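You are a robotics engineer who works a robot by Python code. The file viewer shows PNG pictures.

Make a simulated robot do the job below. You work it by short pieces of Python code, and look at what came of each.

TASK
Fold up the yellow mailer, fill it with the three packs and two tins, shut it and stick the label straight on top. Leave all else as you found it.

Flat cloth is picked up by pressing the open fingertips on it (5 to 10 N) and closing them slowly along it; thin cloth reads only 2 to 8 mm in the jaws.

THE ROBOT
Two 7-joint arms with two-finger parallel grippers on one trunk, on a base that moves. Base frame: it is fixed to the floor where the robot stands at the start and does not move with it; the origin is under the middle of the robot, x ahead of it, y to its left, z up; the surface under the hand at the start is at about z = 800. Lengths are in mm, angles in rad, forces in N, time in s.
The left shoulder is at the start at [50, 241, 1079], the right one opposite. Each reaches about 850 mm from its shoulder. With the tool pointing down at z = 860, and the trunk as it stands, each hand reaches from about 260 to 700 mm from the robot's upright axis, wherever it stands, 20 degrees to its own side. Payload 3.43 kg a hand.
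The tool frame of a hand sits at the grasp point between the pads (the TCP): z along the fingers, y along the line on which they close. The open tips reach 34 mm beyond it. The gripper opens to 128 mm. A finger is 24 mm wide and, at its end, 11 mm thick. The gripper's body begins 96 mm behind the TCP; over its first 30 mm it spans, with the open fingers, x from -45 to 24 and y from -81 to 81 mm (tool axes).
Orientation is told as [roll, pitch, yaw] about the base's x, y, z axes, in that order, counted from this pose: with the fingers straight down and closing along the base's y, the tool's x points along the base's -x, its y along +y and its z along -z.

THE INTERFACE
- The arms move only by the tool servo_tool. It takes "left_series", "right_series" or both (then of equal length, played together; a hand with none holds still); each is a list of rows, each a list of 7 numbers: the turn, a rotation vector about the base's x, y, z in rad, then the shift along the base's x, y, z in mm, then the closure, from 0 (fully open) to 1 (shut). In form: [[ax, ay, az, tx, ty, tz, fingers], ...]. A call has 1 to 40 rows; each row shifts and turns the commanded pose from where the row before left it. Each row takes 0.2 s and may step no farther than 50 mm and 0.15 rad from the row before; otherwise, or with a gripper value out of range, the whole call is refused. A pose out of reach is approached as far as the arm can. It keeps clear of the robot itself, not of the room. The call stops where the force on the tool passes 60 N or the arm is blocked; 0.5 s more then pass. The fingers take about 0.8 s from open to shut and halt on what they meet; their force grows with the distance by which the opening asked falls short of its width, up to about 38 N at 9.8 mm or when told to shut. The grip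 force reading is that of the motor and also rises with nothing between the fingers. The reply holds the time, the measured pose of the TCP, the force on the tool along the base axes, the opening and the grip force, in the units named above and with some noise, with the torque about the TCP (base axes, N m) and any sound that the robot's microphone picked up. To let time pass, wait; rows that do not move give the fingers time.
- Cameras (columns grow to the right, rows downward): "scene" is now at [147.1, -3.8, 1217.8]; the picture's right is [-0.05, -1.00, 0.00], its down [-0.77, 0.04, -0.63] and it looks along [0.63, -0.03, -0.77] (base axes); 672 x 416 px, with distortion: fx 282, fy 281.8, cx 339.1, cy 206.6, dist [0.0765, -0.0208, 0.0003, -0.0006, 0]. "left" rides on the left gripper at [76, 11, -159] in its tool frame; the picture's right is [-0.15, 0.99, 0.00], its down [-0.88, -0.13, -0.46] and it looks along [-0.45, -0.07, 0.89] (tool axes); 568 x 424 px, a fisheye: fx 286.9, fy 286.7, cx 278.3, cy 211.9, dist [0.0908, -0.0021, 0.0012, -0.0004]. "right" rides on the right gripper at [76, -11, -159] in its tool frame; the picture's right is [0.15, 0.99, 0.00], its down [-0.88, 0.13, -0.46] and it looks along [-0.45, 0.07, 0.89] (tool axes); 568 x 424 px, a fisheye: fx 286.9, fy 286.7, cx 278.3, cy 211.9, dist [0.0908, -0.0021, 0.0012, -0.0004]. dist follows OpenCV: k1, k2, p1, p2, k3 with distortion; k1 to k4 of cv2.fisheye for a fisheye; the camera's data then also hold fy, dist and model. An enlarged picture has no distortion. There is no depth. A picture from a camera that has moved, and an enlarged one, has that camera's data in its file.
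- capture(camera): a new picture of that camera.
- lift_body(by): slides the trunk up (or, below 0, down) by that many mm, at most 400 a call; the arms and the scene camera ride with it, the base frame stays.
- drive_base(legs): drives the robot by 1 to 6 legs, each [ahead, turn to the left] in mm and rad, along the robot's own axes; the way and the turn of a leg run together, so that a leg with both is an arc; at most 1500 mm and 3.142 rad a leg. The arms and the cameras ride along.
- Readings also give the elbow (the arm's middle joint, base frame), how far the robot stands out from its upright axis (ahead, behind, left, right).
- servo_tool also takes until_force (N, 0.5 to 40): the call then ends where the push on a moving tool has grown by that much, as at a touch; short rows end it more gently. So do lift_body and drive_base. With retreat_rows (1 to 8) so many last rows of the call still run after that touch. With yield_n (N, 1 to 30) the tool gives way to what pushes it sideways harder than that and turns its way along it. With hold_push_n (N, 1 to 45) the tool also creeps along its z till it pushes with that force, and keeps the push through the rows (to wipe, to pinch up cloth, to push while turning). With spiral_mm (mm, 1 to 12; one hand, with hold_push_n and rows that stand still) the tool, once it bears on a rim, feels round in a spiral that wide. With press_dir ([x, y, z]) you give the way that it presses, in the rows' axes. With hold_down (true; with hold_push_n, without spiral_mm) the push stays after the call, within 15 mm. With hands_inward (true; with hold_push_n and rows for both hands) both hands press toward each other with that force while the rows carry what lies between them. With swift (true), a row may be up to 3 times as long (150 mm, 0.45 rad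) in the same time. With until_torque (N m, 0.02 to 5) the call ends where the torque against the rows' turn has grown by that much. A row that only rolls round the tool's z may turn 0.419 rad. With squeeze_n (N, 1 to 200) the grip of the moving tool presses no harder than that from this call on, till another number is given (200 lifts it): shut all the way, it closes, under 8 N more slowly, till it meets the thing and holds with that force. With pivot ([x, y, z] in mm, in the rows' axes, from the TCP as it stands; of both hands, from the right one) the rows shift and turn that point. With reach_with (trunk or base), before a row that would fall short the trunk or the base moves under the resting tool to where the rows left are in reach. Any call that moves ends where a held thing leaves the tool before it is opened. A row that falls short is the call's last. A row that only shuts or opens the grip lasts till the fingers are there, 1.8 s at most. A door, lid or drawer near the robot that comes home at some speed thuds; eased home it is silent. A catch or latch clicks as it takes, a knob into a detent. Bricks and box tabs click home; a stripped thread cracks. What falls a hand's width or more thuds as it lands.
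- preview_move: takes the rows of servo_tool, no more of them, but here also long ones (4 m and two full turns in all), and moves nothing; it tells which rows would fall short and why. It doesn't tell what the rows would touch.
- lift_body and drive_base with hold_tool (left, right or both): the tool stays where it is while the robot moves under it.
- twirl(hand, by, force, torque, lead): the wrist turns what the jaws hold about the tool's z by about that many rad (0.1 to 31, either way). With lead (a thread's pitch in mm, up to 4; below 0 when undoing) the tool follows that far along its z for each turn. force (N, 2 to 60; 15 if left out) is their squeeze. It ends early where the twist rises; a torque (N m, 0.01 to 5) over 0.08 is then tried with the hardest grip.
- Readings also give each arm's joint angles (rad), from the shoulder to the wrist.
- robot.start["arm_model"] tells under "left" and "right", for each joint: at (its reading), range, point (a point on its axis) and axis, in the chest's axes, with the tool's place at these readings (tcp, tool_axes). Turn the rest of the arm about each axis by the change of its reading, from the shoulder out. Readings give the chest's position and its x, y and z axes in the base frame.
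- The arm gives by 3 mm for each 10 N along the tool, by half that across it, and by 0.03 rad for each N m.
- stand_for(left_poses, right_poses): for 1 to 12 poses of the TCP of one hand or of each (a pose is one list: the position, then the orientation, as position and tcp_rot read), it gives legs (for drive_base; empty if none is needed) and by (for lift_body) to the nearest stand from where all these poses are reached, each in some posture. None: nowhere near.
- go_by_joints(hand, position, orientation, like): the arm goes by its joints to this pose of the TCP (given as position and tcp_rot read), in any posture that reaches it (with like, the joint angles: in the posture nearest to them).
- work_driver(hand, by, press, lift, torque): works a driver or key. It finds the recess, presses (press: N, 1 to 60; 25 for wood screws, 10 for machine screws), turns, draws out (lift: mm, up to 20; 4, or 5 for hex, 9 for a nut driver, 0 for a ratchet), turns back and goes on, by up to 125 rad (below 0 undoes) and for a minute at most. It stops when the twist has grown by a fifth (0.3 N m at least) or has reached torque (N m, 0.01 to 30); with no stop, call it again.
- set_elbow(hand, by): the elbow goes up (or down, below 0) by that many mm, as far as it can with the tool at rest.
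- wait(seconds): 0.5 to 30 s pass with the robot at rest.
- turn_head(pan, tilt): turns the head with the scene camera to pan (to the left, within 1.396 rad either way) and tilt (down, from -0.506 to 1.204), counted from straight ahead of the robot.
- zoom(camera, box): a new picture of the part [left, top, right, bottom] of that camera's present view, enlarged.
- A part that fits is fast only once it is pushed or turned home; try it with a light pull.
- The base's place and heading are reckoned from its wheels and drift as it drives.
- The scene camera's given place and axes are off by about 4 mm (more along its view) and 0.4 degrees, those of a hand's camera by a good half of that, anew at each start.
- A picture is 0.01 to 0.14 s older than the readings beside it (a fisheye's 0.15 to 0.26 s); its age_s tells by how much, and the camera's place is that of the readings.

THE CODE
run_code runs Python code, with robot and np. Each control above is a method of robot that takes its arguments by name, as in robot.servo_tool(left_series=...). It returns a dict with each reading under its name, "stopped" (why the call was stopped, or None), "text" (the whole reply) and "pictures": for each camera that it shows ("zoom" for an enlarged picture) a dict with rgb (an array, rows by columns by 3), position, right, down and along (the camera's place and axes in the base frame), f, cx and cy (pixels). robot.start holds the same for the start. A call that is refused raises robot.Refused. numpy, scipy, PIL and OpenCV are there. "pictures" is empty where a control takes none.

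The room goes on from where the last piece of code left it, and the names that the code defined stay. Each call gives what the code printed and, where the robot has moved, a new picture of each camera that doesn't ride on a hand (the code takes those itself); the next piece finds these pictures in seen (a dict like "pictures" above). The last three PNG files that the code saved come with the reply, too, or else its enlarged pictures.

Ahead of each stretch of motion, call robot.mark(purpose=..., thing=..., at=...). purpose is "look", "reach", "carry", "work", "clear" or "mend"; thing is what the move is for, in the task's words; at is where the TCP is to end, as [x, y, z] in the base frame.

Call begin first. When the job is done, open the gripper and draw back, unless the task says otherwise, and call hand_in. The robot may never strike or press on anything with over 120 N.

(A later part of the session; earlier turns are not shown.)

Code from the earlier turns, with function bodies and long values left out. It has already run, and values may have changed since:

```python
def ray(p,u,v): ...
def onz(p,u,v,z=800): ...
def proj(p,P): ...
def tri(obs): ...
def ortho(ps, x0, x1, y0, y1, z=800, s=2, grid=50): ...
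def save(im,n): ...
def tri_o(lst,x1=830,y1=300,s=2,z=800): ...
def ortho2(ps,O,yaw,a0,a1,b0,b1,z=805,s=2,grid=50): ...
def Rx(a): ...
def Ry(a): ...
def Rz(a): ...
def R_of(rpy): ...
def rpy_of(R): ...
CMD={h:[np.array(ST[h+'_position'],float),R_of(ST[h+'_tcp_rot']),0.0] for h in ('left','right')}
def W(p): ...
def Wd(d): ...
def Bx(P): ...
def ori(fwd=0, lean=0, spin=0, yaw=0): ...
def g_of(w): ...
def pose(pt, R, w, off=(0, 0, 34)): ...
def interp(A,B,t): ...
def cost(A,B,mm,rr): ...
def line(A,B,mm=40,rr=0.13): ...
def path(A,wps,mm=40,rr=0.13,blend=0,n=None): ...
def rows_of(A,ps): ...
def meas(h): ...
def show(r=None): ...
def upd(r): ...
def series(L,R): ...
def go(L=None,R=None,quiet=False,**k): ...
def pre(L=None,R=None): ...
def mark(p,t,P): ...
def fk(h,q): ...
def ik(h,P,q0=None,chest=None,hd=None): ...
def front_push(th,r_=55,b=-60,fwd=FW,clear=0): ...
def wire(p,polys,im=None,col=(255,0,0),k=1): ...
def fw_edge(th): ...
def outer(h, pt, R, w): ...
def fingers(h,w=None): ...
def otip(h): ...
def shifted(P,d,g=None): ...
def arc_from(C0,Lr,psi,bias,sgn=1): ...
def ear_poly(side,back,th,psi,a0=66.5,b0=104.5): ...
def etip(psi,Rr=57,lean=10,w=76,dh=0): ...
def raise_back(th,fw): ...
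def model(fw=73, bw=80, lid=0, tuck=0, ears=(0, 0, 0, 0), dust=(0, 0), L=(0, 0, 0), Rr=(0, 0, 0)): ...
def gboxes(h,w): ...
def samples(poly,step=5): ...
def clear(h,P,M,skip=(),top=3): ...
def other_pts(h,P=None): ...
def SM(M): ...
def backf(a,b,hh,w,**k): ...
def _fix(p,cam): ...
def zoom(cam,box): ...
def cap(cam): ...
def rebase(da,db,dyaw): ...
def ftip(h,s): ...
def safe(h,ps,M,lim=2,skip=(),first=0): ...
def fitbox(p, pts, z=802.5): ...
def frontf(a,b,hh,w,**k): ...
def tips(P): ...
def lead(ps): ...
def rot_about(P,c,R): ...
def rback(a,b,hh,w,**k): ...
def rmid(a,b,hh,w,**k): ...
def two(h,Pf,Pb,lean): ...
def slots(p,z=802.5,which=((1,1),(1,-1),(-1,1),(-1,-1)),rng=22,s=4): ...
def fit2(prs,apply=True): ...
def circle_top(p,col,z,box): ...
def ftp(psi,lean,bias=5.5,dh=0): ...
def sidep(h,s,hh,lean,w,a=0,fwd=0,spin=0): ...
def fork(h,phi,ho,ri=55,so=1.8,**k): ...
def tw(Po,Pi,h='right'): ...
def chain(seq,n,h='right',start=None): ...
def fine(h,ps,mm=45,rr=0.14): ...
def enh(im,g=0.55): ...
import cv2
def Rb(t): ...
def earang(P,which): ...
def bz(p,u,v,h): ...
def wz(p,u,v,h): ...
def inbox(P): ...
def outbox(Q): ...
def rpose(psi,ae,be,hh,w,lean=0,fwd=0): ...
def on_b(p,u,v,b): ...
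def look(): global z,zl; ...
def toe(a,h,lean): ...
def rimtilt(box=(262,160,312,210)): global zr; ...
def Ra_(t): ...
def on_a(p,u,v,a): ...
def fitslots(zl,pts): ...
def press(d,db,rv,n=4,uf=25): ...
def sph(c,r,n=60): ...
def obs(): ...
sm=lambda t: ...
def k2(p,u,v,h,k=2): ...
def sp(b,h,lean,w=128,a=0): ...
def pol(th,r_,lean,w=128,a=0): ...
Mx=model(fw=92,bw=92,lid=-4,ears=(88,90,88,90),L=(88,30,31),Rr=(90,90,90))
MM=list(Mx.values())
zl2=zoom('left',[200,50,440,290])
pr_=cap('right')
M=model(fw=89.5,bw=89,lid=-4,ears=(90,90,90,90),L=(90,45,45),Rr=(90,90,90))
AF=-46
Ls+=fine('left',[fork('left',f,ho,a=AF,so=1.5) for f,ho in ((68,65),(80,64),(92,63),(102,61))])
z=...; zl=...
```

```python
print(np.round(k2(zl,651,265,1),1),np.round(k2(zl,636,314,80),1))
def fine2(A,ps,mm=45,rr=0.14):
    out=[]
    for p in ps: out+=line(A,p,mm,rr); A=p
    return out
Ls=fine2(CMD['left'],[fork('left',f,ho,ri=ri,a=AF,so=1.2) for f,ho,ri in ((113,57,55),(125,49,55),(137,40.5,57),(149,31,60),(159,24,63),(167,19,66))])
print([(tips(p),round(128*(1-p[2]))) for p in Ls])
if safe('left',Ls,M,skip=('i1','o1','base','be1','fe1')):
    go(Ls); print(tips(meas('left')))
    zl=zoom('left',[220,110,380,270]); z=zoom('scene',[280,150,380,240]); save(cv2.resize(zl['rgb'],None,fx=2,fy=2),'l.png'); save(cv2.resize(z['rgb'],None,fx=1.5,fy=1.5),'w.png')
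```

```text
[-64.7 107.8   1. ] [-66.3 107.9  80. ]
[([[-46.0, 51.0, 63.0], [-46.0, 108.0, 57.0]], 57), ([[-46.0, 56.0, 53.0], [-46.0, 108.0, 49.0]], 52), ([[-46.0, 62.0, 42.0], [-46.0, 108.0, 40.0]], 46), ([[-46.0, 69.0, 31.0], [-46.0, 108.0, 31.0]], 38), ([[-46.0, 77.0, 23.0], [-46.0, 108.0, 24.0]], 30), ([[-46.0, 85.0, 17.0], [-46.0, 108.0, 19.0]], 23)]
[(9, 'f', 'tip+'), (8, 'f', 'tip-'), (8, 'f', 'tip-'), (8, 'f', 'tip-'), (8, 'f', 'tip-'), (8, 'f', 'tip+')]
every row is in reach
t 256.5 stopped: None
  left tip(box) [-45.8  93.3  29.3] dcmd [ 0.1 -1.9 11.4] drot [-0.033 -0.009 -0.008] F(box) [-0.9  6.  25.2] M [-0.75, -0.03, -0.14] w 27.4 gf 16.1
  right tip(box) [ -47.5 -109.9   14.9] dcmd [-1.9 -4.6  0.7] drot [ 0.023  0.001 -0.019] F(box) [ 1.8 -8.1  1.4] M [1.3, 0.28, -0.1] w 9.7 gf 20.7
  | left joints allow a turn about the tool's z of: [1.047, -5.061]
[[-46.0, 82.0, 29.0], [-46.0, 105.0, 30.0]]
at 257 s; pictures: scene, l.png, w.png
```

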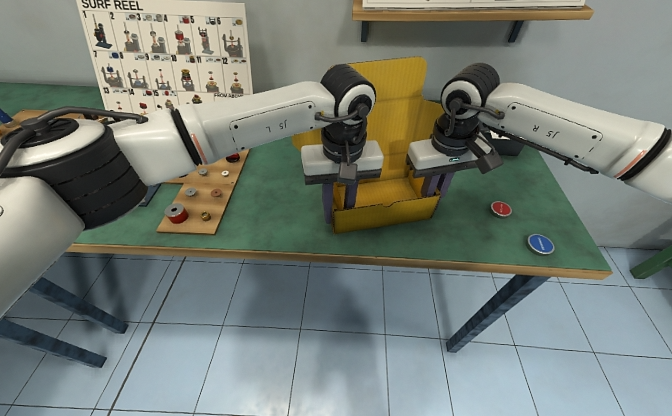

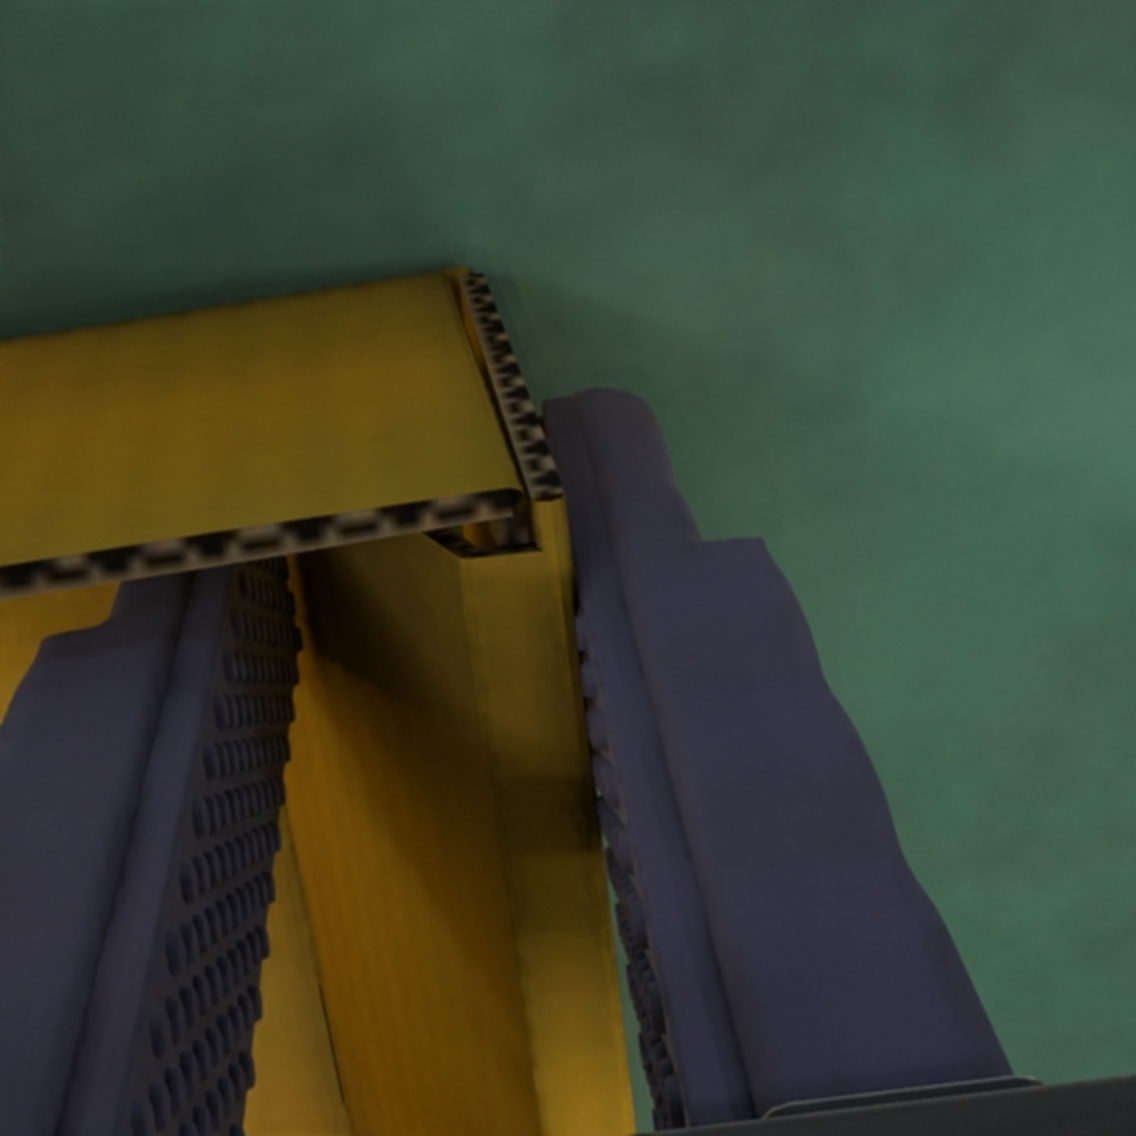

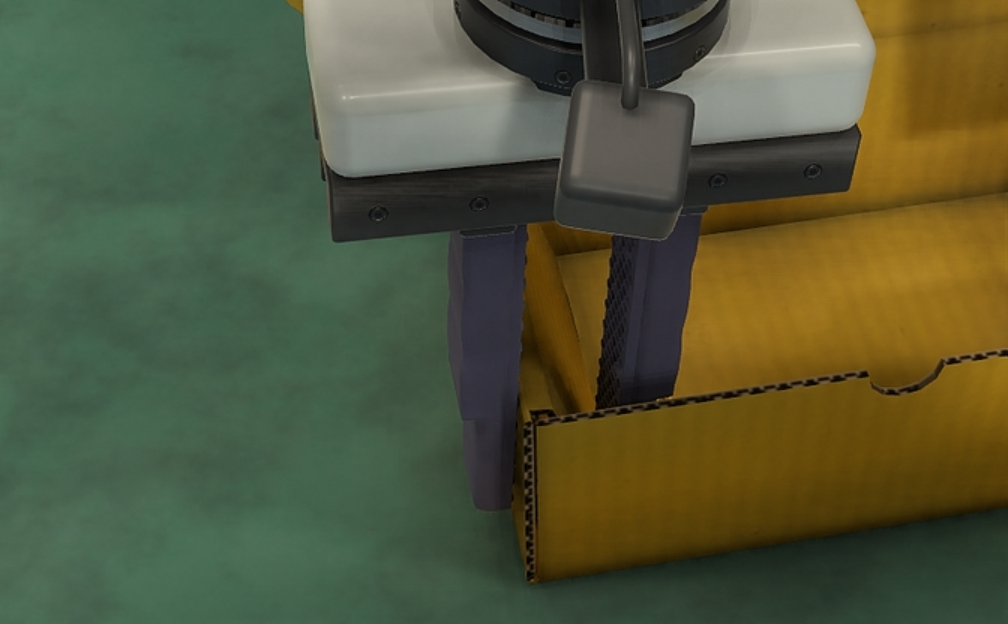

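```python
def pin(b,h,lean,w,a=AF): return pose((a,b,h),ori(0,lean,0),w)
Ls=[pin(96,25,4.8,22),pin(98.5,28,4.6,18),pin(101.5,28,4.4,12),pin(104,28,4.3,6),pin(105.5,28,4.3,0),pin(105.5,28,4.3,0),pin(105.5,28,4.3,0)]
print(tips(CMD['left']),[tips(p) for p in Ls])
mark('work','left inner wall of the mailer',Ls[-1])
go(Ls,squeeze_n=20)
zl=zoom('left',[220,110,380,270]); z=zoom('scene',[280,150,380,240]); save(cv2.resize(zl['rgb'],None,fx=2,fy=2),'l.png'); save(cv2.resize(z['rgb'],None,fx=1.5,fy=1.5),'w.png')
pr_=zoom('right',[400,180,568,340]); save(cv2.resize(enh(pr_['rgb'],0.7),None,fx=2,fy=2),'r.png')
```

```text
[[-46.0, 85.0, 17.0], [-46.0, 108.0, 19.0]] [[[-46.0, 85.0, 24.0], [-46.0, 107.0, 26.0]], [[-46.0, 90.0, 27.0], [-46.0, 107.0, 29.0]], [[-46.0, 96.0, 28.0], [-46.0, 107.0, 28.0]], [[-46.0, 101.0, 28.0], [-46.0, 107.0, 28.0]], [[-46.0, 106.0, 28.0], [-46.0, 106.0, 28.0]], [[-46.0, 106.0, 28.0], [-46.0, 106.0, 28.0]], [[-46.0, 106.0, 28.0], [-46.0, 106.0, 28.0]]]
t 258.6 stopped: None
  left tip(box) [-48.7 101.   30.4] dcmd [-2.8 -3.2  2.5] drot [-0.039 -0.006 -0.001] F(box) [-0.2 -3.4  4.7] M [-0.99, -0.4, 0.09] w 21.0 gf 17.4
  right tip(box) [ -48.  -105.4   15.2] dcmd [-2.4 -0.2  1. ] drot [ 0.024  0.003 -0.011] F(box) [-0.2  2.9  3.5] M [1.25, 0.19, -0.13] w 9.8 gf 19.6
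  | left joints allow a turn about the tool's z of: [1.047, -5.061]
at 259 s; pictures: scene, l.png, w.png, r.png
```

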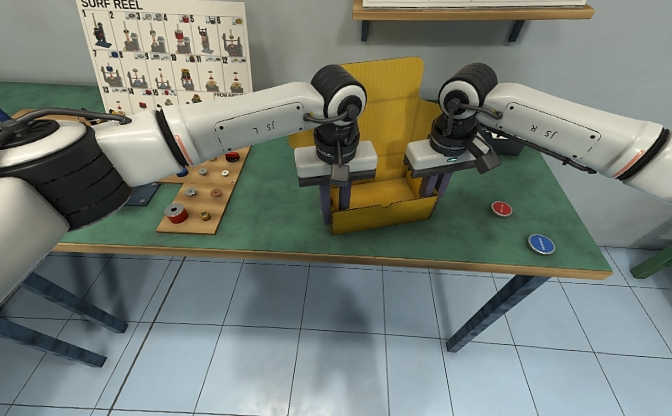

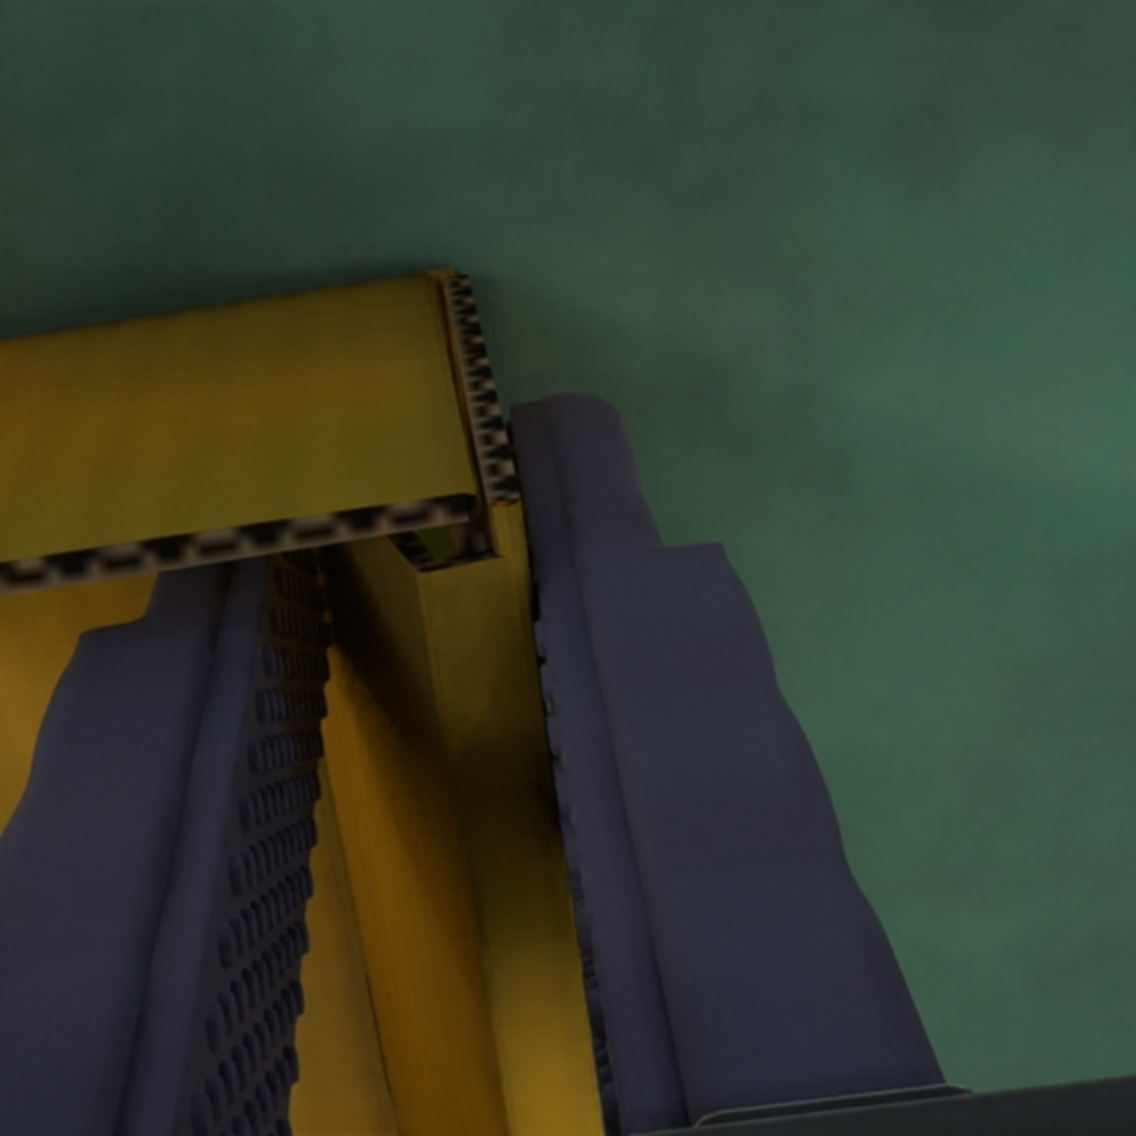

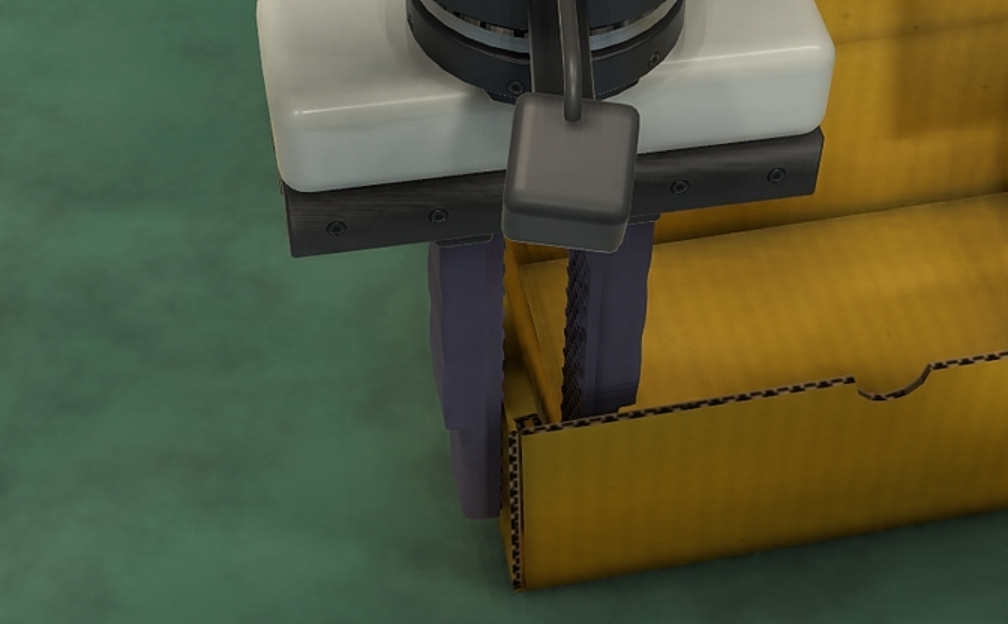

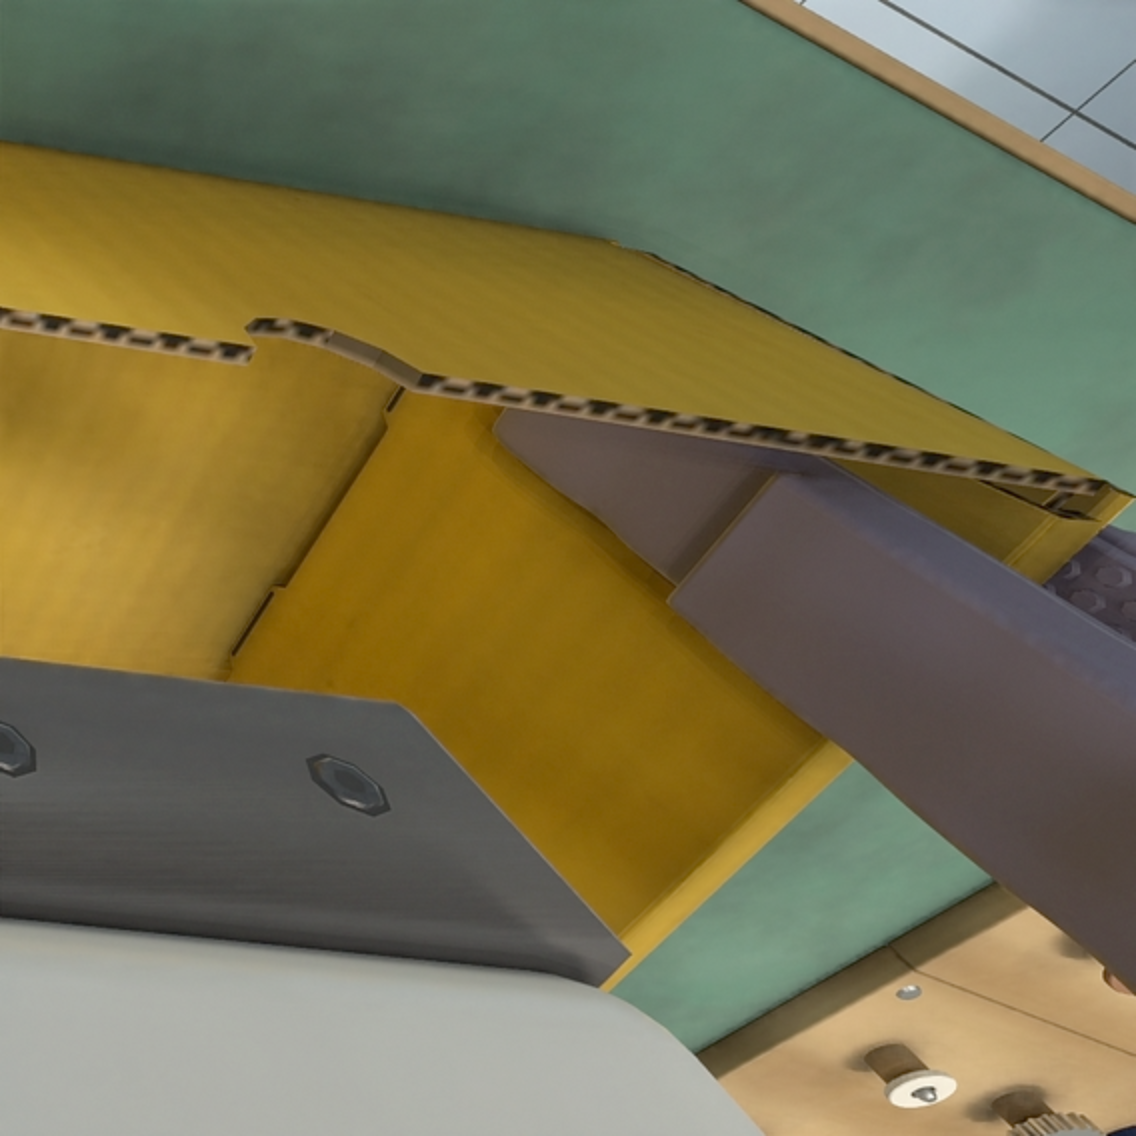

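```python
Ls=[pin(105,29.5,3.5,0)]*5
go(Ls,squeeze_n=200)
zl=zoom('left',[220,110,380,270]); save(cv2.resize(zl['rgb'],None,fx=2,fy=2),'l.png')
pr_=zoom('right',[400,180,568,340]); save(cv2.resize(enh(pr_['rgb'],0.7),None,fx=2,fy=2),'r.png')
```

```text
t 259.6 stopped: None
  left tip(box) [-49.2 104.8  29.8] dcmd [-3.2  1.3  0.4] drot [-0.043 -0.006  0.   ] F(box) [0.1 3.2 3.1] M [-1.34, -0.23, 0.0] w 8.5 gf 38.2
  right tip(box) [ -46.4 -107.    13.6] dcmd [-0.7 -1.8 -0.6] drot [ 0.022  0.004 -0.01 ] F(box) [-0.2 -2.1  2.4] M [1.32, 0.17, -0.07] w 9.9 gf 19.9
  | left joints allow a turn about the tool's z of: [1.047, -5.061]
at 260 s; pictures: scene, l.png, r.png
```

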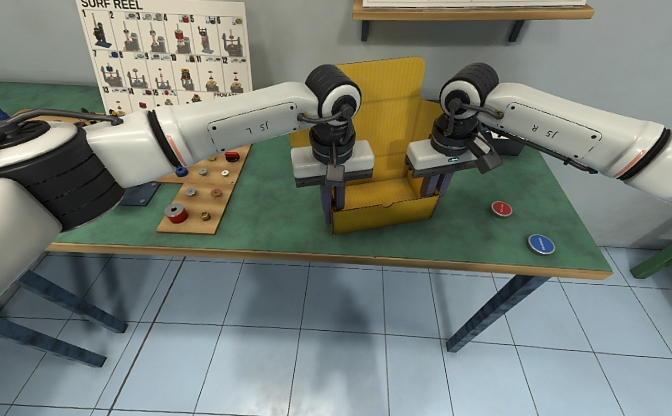

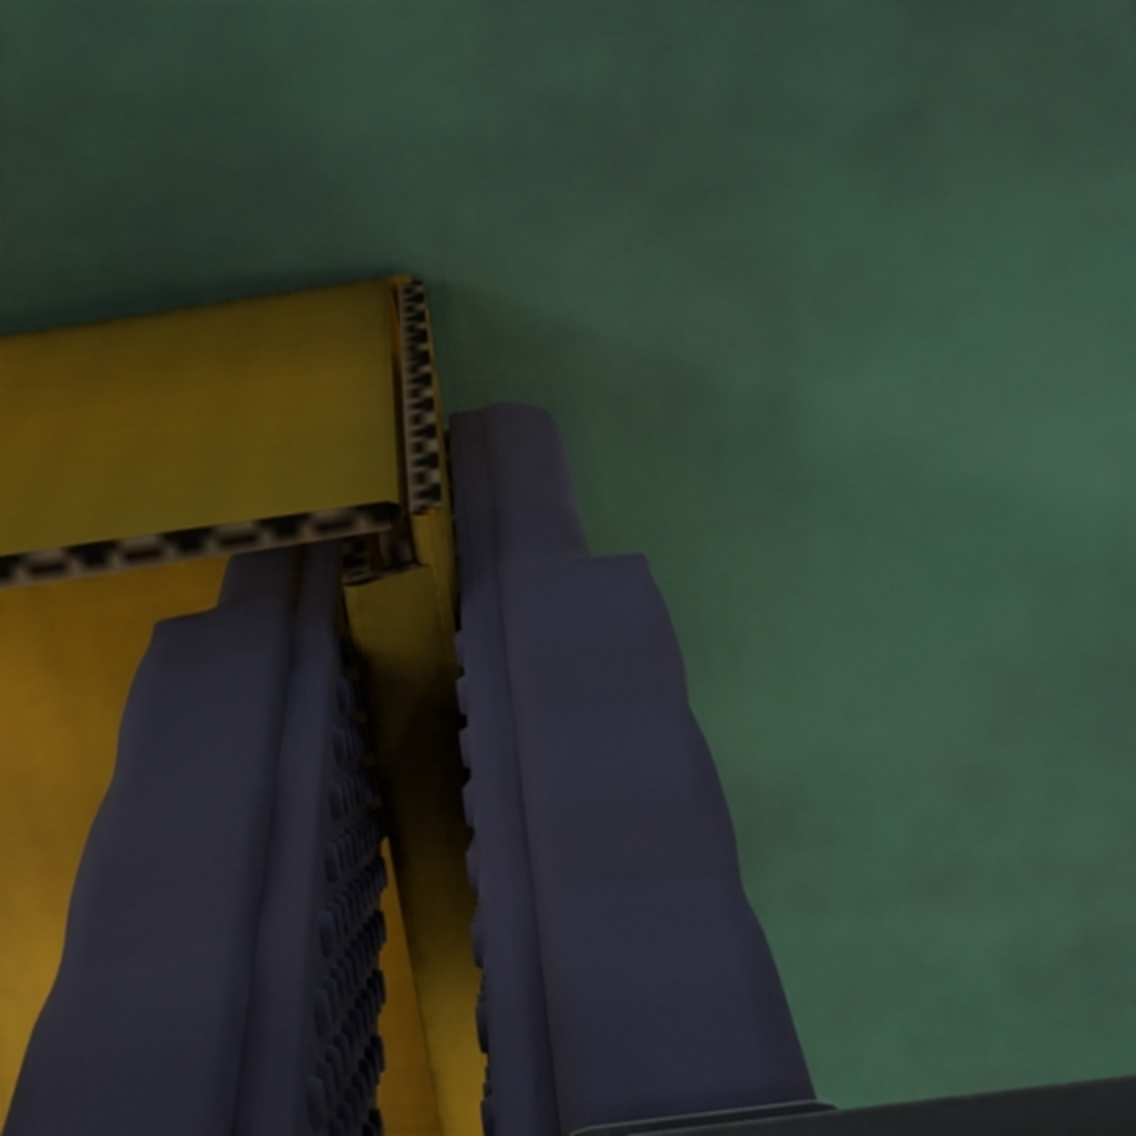

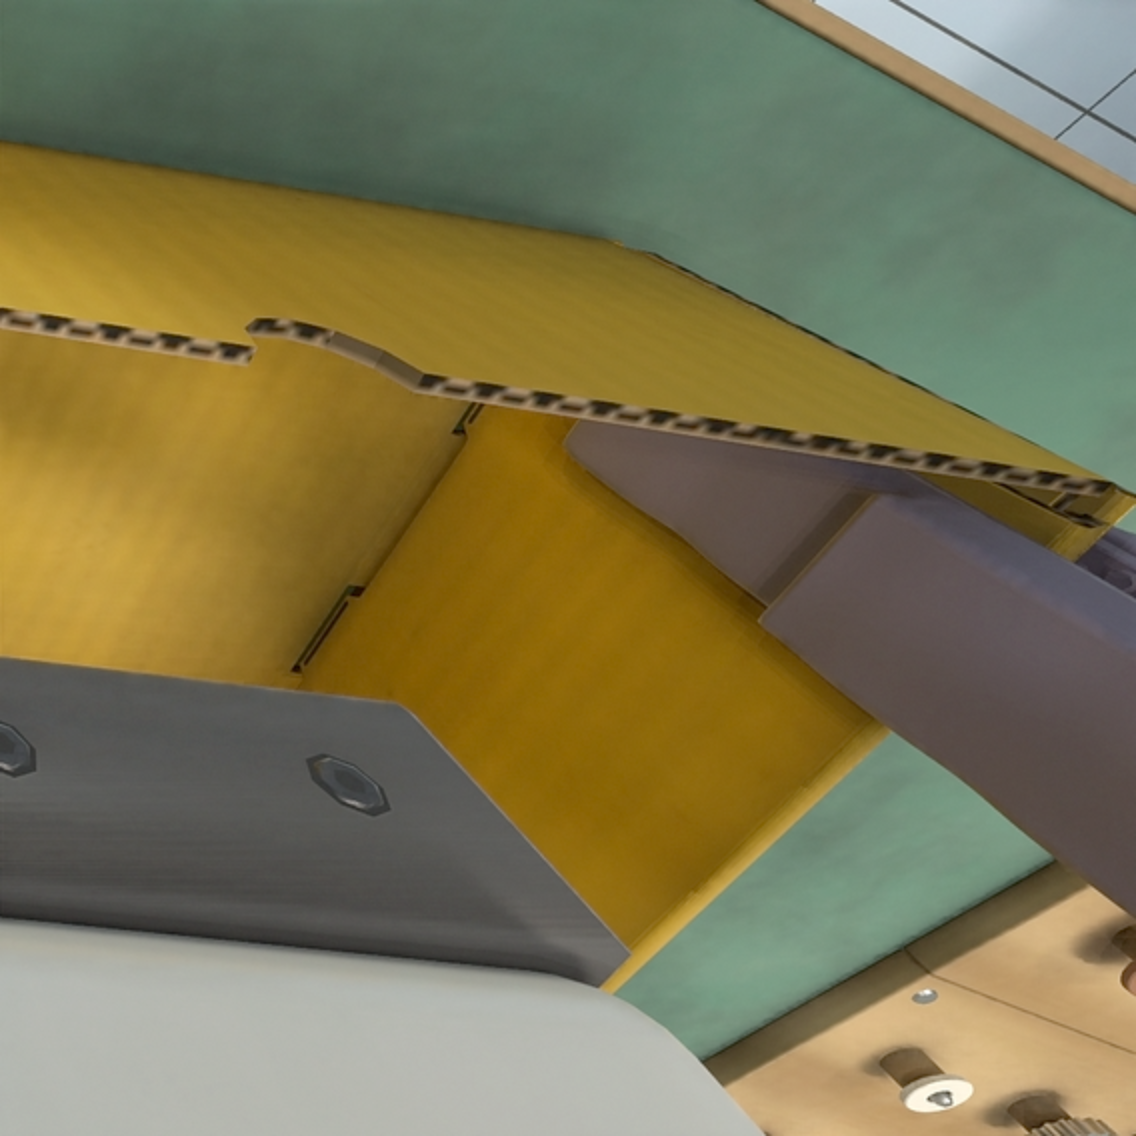

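```python
zl=zoom('left',[220,110,380,270])
q=bz(zl,405/2,277/2,1); print('corner',np.round(q,1))
print('tips L',Bx(meas('left')[0]+meas('left')[1]@[0,0,34]).round(1),'R',Bx(meas('right')[0]+meas('right')[1]@[0,0,34]).round(1))
z=zoom('scene',[300,150,460,260]); pr_=cap('right')
Mx=model(fw=89.5,bw=89,lid=-4,ears=(90,90,90,90),L=(90,80,100),Rr=(90,90,90)); MM=[v for k,v in Mx.items() if 'e' not in k[1:2]]
save(wire(z,MM,k=2),'w.png'); save(wire(pr_,MM,k=2),'r.png')
print(np.round(k2(pr_,556,307,1),1))
```

```text
corner [-67.7 107.1   1. ]
tips L [-49.2 104.8  29.8] R [ -46.4 -107.    13.6]
[ -67.2 -109.6    1. ]
at 260 s; pictures: w.png, r.png
```

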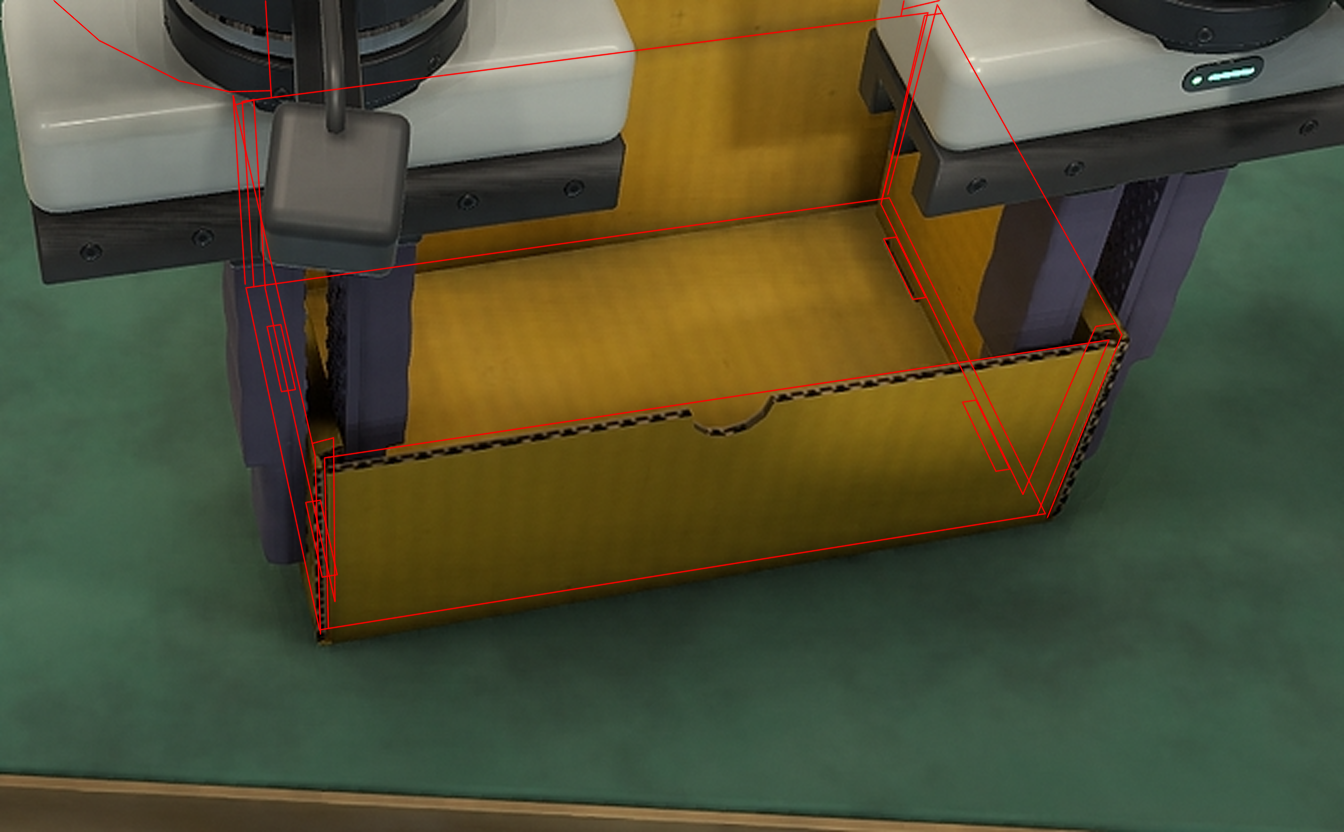

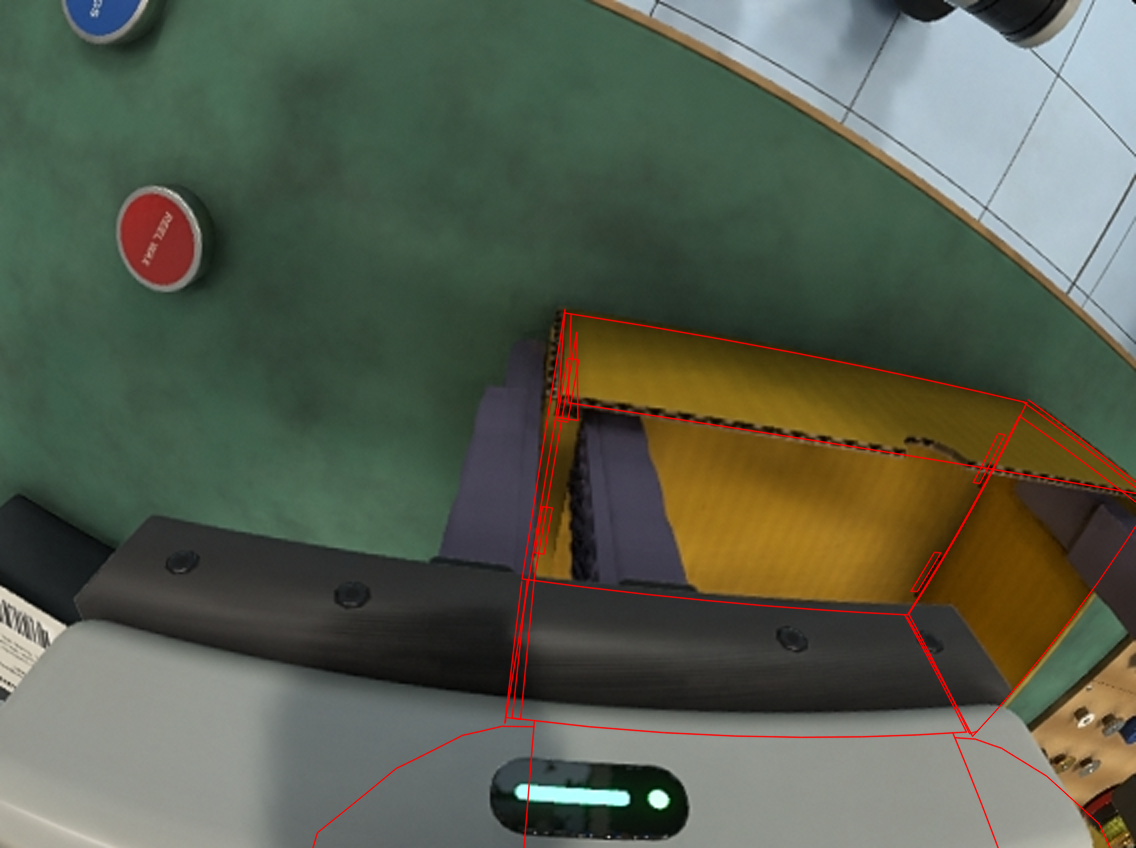

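```python
rebase(-0.3,-1,0)
M=model(fw=89.5,bw=89,lid=-4,ears=(90,90,90,90),L=(90,75,105),Rr=(90,90,90)); M['other']=other_pts('left'); M.update(obs())
A=CMD['right']; print(Bx(A[0]+A[1]@[0,0,34]))
r0=pose((-46.3,-104.5,16),ori(0,-0.5,0),24)
r1=pose((-45,-104,95),ori(0,0,0),26)
r2=pose((-22,-75,108),ori(2,16,0),10)
r3=pose((8,-10,112),ori(5,40,-2),0)
r4=pose((29,55,106),ori(8,60,-3),0)
r5=pose((38,88,96),ori(11,67,-4),0,off=(0,-11,34))
Rs=[r0,r0]+path(r0,[r1,r2,r3,r4,r5],mm=38,rr=0.13,blend=12)
print(len(Rs),[tips(p) for p in Rs])
ok=safe('right',Rs,M,skip=('i-1','o-1','fe-1'),first=0)
rp=pose((38,101,83),ori(11,68,-4),0,off=(0,-11,34))
print(clear('right',rp,M,top=6))
q=None
for p in Rs[::3]+[rp]:
    q,e=ik('right',p,q); print(q.round(2),round(e,1))
```

```text
[ -45.30482245 -104.99368058   14.22870816]
14 [[[-46.0, -116.0, 16.0], [-46.0, -93.0, 16.0]], [[-46.0, -116.0, 16.0], [-46.0, -93.0, 16.0]], [[-46.0, -117.0, 51.0], [-46.0, -92.0, 51.0]], [[-45.0, -117.0, 86.0], [-45.0, -91.0, 86.0]], [[-35.0, -101.0, 99.0], [-35.0, -82.0, 101.0]], [[-26.0, -85.0, 104.0], [-26.0, -73.0, 107.0]], [[-17.0, -67.0, 107.0], [-17.0, -59.0, 110.0]], [[-8.0, -47.0, 108.0], [-8.0, -42.0, 110.0]], [[0.0, -27.0, 110.0], [0.0, -25.0, 111.0]], [[8.0, -8.0, 111.0], [8.0, -7.0, 111.0]], [[16.0, 14.0, 109.0], [16.0, 14.0, 109.0]], [[23.0, 36.0, 107.0], [23.0, 36.0, 107.0]], [[30.0, 60.0, 106.0], [30.0, 60.0, 106.0]], [[39.0, 92.0, 106.0], [39.0, 92.0, 106.0]]]
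[(8, 'f', 'fin+'), (8, 'f', 'fin+'), (9, 'f', 'tip+'), (12, 'f', 'tip+'), (27, 'f', 'tip-'), (36, 'f', 'tip-'), (44, 'f', 'tip-'), (52, 'f', 'tip-'), (45, 'tuck', 'plug'), (38, 'd-1', 'plug'), (31, 'd-1', 'plug'), (25, 'lid', 'plug'), (20, 'lid', 'plug'), (15, 'other', 'rail')]
every row is in reach
[(4, 'i-1', 'hous'), (4, 'i1', 'tip-'), (4, 'o-1', 'hous'), (4, 'o1', 'tip-'), (7, 'be1', 'tip-'), (9, 'be-1', 'hous')]
[ 1.25  0.63 -1.31  1.44 -1.84  1.61 -2.51] 0.0
[ 1.36  0.63 -1.25  1.46 -1.76  1.74 -2.5 ] 0.0
[ 1.3   0.64 -1.09  1.33 -1.57  1.61 -2.63] 0.0
[ 1.16  0.6  -0.96  1.21 -1.39  1.45 -2.73] 0.0
[ 0.99  0.49 -0.82  1.1  -1.23  1.28 -2.86] 0.0
[ 0.9   0.4  -0.79  1.08 -1.2   1.16 -2.9 ] 0.0
at 260 s; pictures: scene
```

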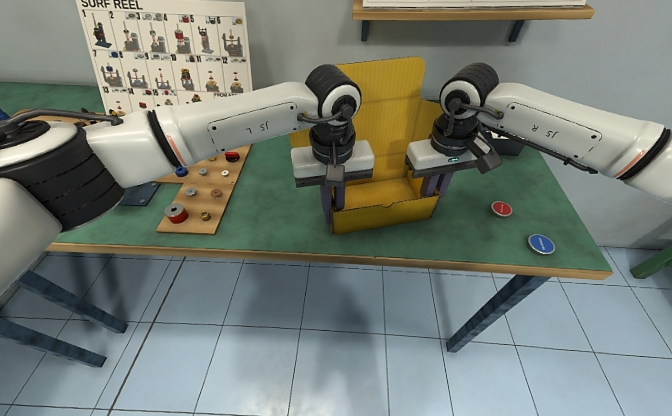

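```python
for ln in (52,56,60,64):
  for fw in (6,11):
    for spn in (-4,4):
      rp=pose((40,101,82),ori(fw,ln,spn),0,off=(0,-11,34))
      q,e=ik('right',rp)
      print(ln,fw,spn,clear('right',rp,M,top=4,skip=('i1','o1','be1','i-1','be-1','fe-1')),q[6].round(2))
```

```text
52 6 -4 [(4, 'lid', 'plug'), (9, 'tuck', 'plug'), (11, 'other', 'hous'), (13, 'other', 'rail')] -2.74
52 6 4 [(2, 'other', 'hous'), (2, 'other', 'rail'), (4, 'lid', 'plug'), (10, 'lid', 'hous')] -2.87
52 11 -4 [(-3, 'other', 'hous'), (1, 'other', 'rail'), (16, 'b', 'tip-'), (16, 'd1', 'tip+')] -2.65
52 11 4 [(-3, 'other', 'hous'), (-2, 'other', 'rail'), (16, 'b', 'tip-'), (16, 'd1', 'tip-')] -2.78
56 6 -4 [(4, 'lid', 'plug'), (10, 'tuck', 'plug'), (13, 'lid', 'wrist'), (13, 'other', 'hous')] -2.79
56 6 4 [(3, 'lid', 'plug'), (5, 'other', 'hous'), (9, 'lid', 'wrist'), (10, 'lid', 'hous')] -2.93
56 11 -4 [(2, 'other', 'hous'), (7, 'other', 'rail'), (16, 'b', 'tip-'), (16, 'd1', 'tip+')] -2.71
56 11 4 [(-2, 'other', 'rail'), (0, 'other', 'hous'), (15, 'lid', 'plug'), (16, 'b', 'tip-')] -2.85
60 6 -4 [(3, 'lid', 'plug'), (12, 'lid', 'wrist'), (13, 'd-1', 'wrist'), (13, 'tuck', 'plug')] -2.85
60 6 4 [(2, 'lid', 'plug'), (8, 'lid', 'hous'), (8, 'lid', 'wrist'), (9, 'd-1', 'wrist')] -2.98
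60 11 -4 [(7, 'other', 'hous'), (9, 'other', 'rail'), (15, 'lid', 'plug'), (16, 'b', 'tip-')] -2.78
60 11 4 [(-3, 'other', 'rail'), (5, 'other', 'hous'), (15, 'lid', 'plug'), (16, 'b', 'tip-')] -2.91
64 6 -4 [(2, 'lid', 'plug'), (11, 'd-1', 'wrist'), (11, 'lid', 'wrist'), (12, 'tuck', 'wrist')] -2.91
64 6 4 [(2, 'lid', 'plug'), (7, 'd-1', 'wrist'), (7, 'lid', 'hous'), (7, 'lid', 'wrist')] -2.98
64 11 -4 [(11, 'other', 'rail'), (14, 'lid', 'plug'), (14, 'other', 'hous'), (16, 'b', 'tip-')] -2.83
64 11 4 [(-1, 'other', 'rail'), (12, 'other', 'hous'), (14, 'lid', 'plug'), (16, 'b', 'tip-')] -2.97
at 260 s; pictures: none, as the robot has not moved
```

```python
RP=ori(9.5,60,-6)
rp=pose((40,101,82),RP,0,off=(0,-11,34)); print(clear('right',rp,M,top=5,skip=('i1','o1','be1','i-1','be-1','fe-1')))
r3=pose((8,-10,112),ori(5,36,-3),0)
r4=pose((29,55,108),ori(8,53,-5),0)
r5=pose((39.5,92,95),RP,0,off=(0,-11,34))
Rs=[r0,r0]+path(r0,[r1,r2,r3,r4,r5],mm=38,rr=0.13,blend=12)
Lh=pin(105,27,3.2,0,a=-47.5); print(Bx(CMD['left'][0]+CMD['left'][1]@[0,0,34]))
Ls=[Lh]*len(Rs)
if safe('right',Rs,M,skip=('i-1','o-1','fe-1'),lim=6):
    mark('reach','left rim of the mailer',Rs[-1])
    go(Ls,Rs,squeeze_n=20)
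    zl=zoom('left',[220,110,380,270]); save(cv2.resize(zl['rgb'],None,fx=2,fy=2),'l.png')
    pr_=zoom('right',[200,90,400,290]); MM=[v for k,v in M.items() if isinstance(v,list)]
    save(wire(pr_,MM,k=2),'r.png')
    z=zoom('scene',[300,150,460,260]); save(cv2.resize(z['rgb'],None,fx=2,fy=2),'w.png')
```

```text
[(11, 'lid', 'plug'), (11, 'other', 'hous'), (15, 'd1', 'tip+'), (16, 'b', 'tip-'), (16, 'd1', 'tip-')]
[-45.7 106.   29.5]
[(8, 'f', 'fin+'), (8, 'f', 'fin+'), (9, 'f', 'tip+'), (12, 'f', 'tip+'), (27, 'f', 'tip-'), (37, 'f', 'tip-'), (46, 'f', 'tip-'), (49, 'tuck', 'plug'), (41, 'tuck', 'plug'), (34, 'd-1', 'plug'), (27, 'lid', 'plug'), (20, 'lid', 'plug'), (12, 'lid', 'plug')]
every row is in reach
t 263.4 stopped: None
  left tip(box) [-48.6 103.   29.6] dcmd [-1.1 -1.1  2.7] drot [-0.028 -0.004  0.003] F(box) [0.9 1.9 7.7] M [-0.86, -0.11, 0.02] w 9.5 gf 21.5
  right tip(box) [ 36.4  97.2 104.7] dcmd [-4.2  0.2  0.6] drot [-0.016  0.     0.   ] F(box) [-0.3  0.1  0.3] M [0.04, 0.0, -0.01] w 0.1 gf 29.8
  | left joints allow a turn about the tool's z of: [1.047, -5.061]
  | right joints allow a turn about the tool's z of: [6.283, -0.175]
at 263 s; pictures: scene, l.png, r.png, w.png
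```

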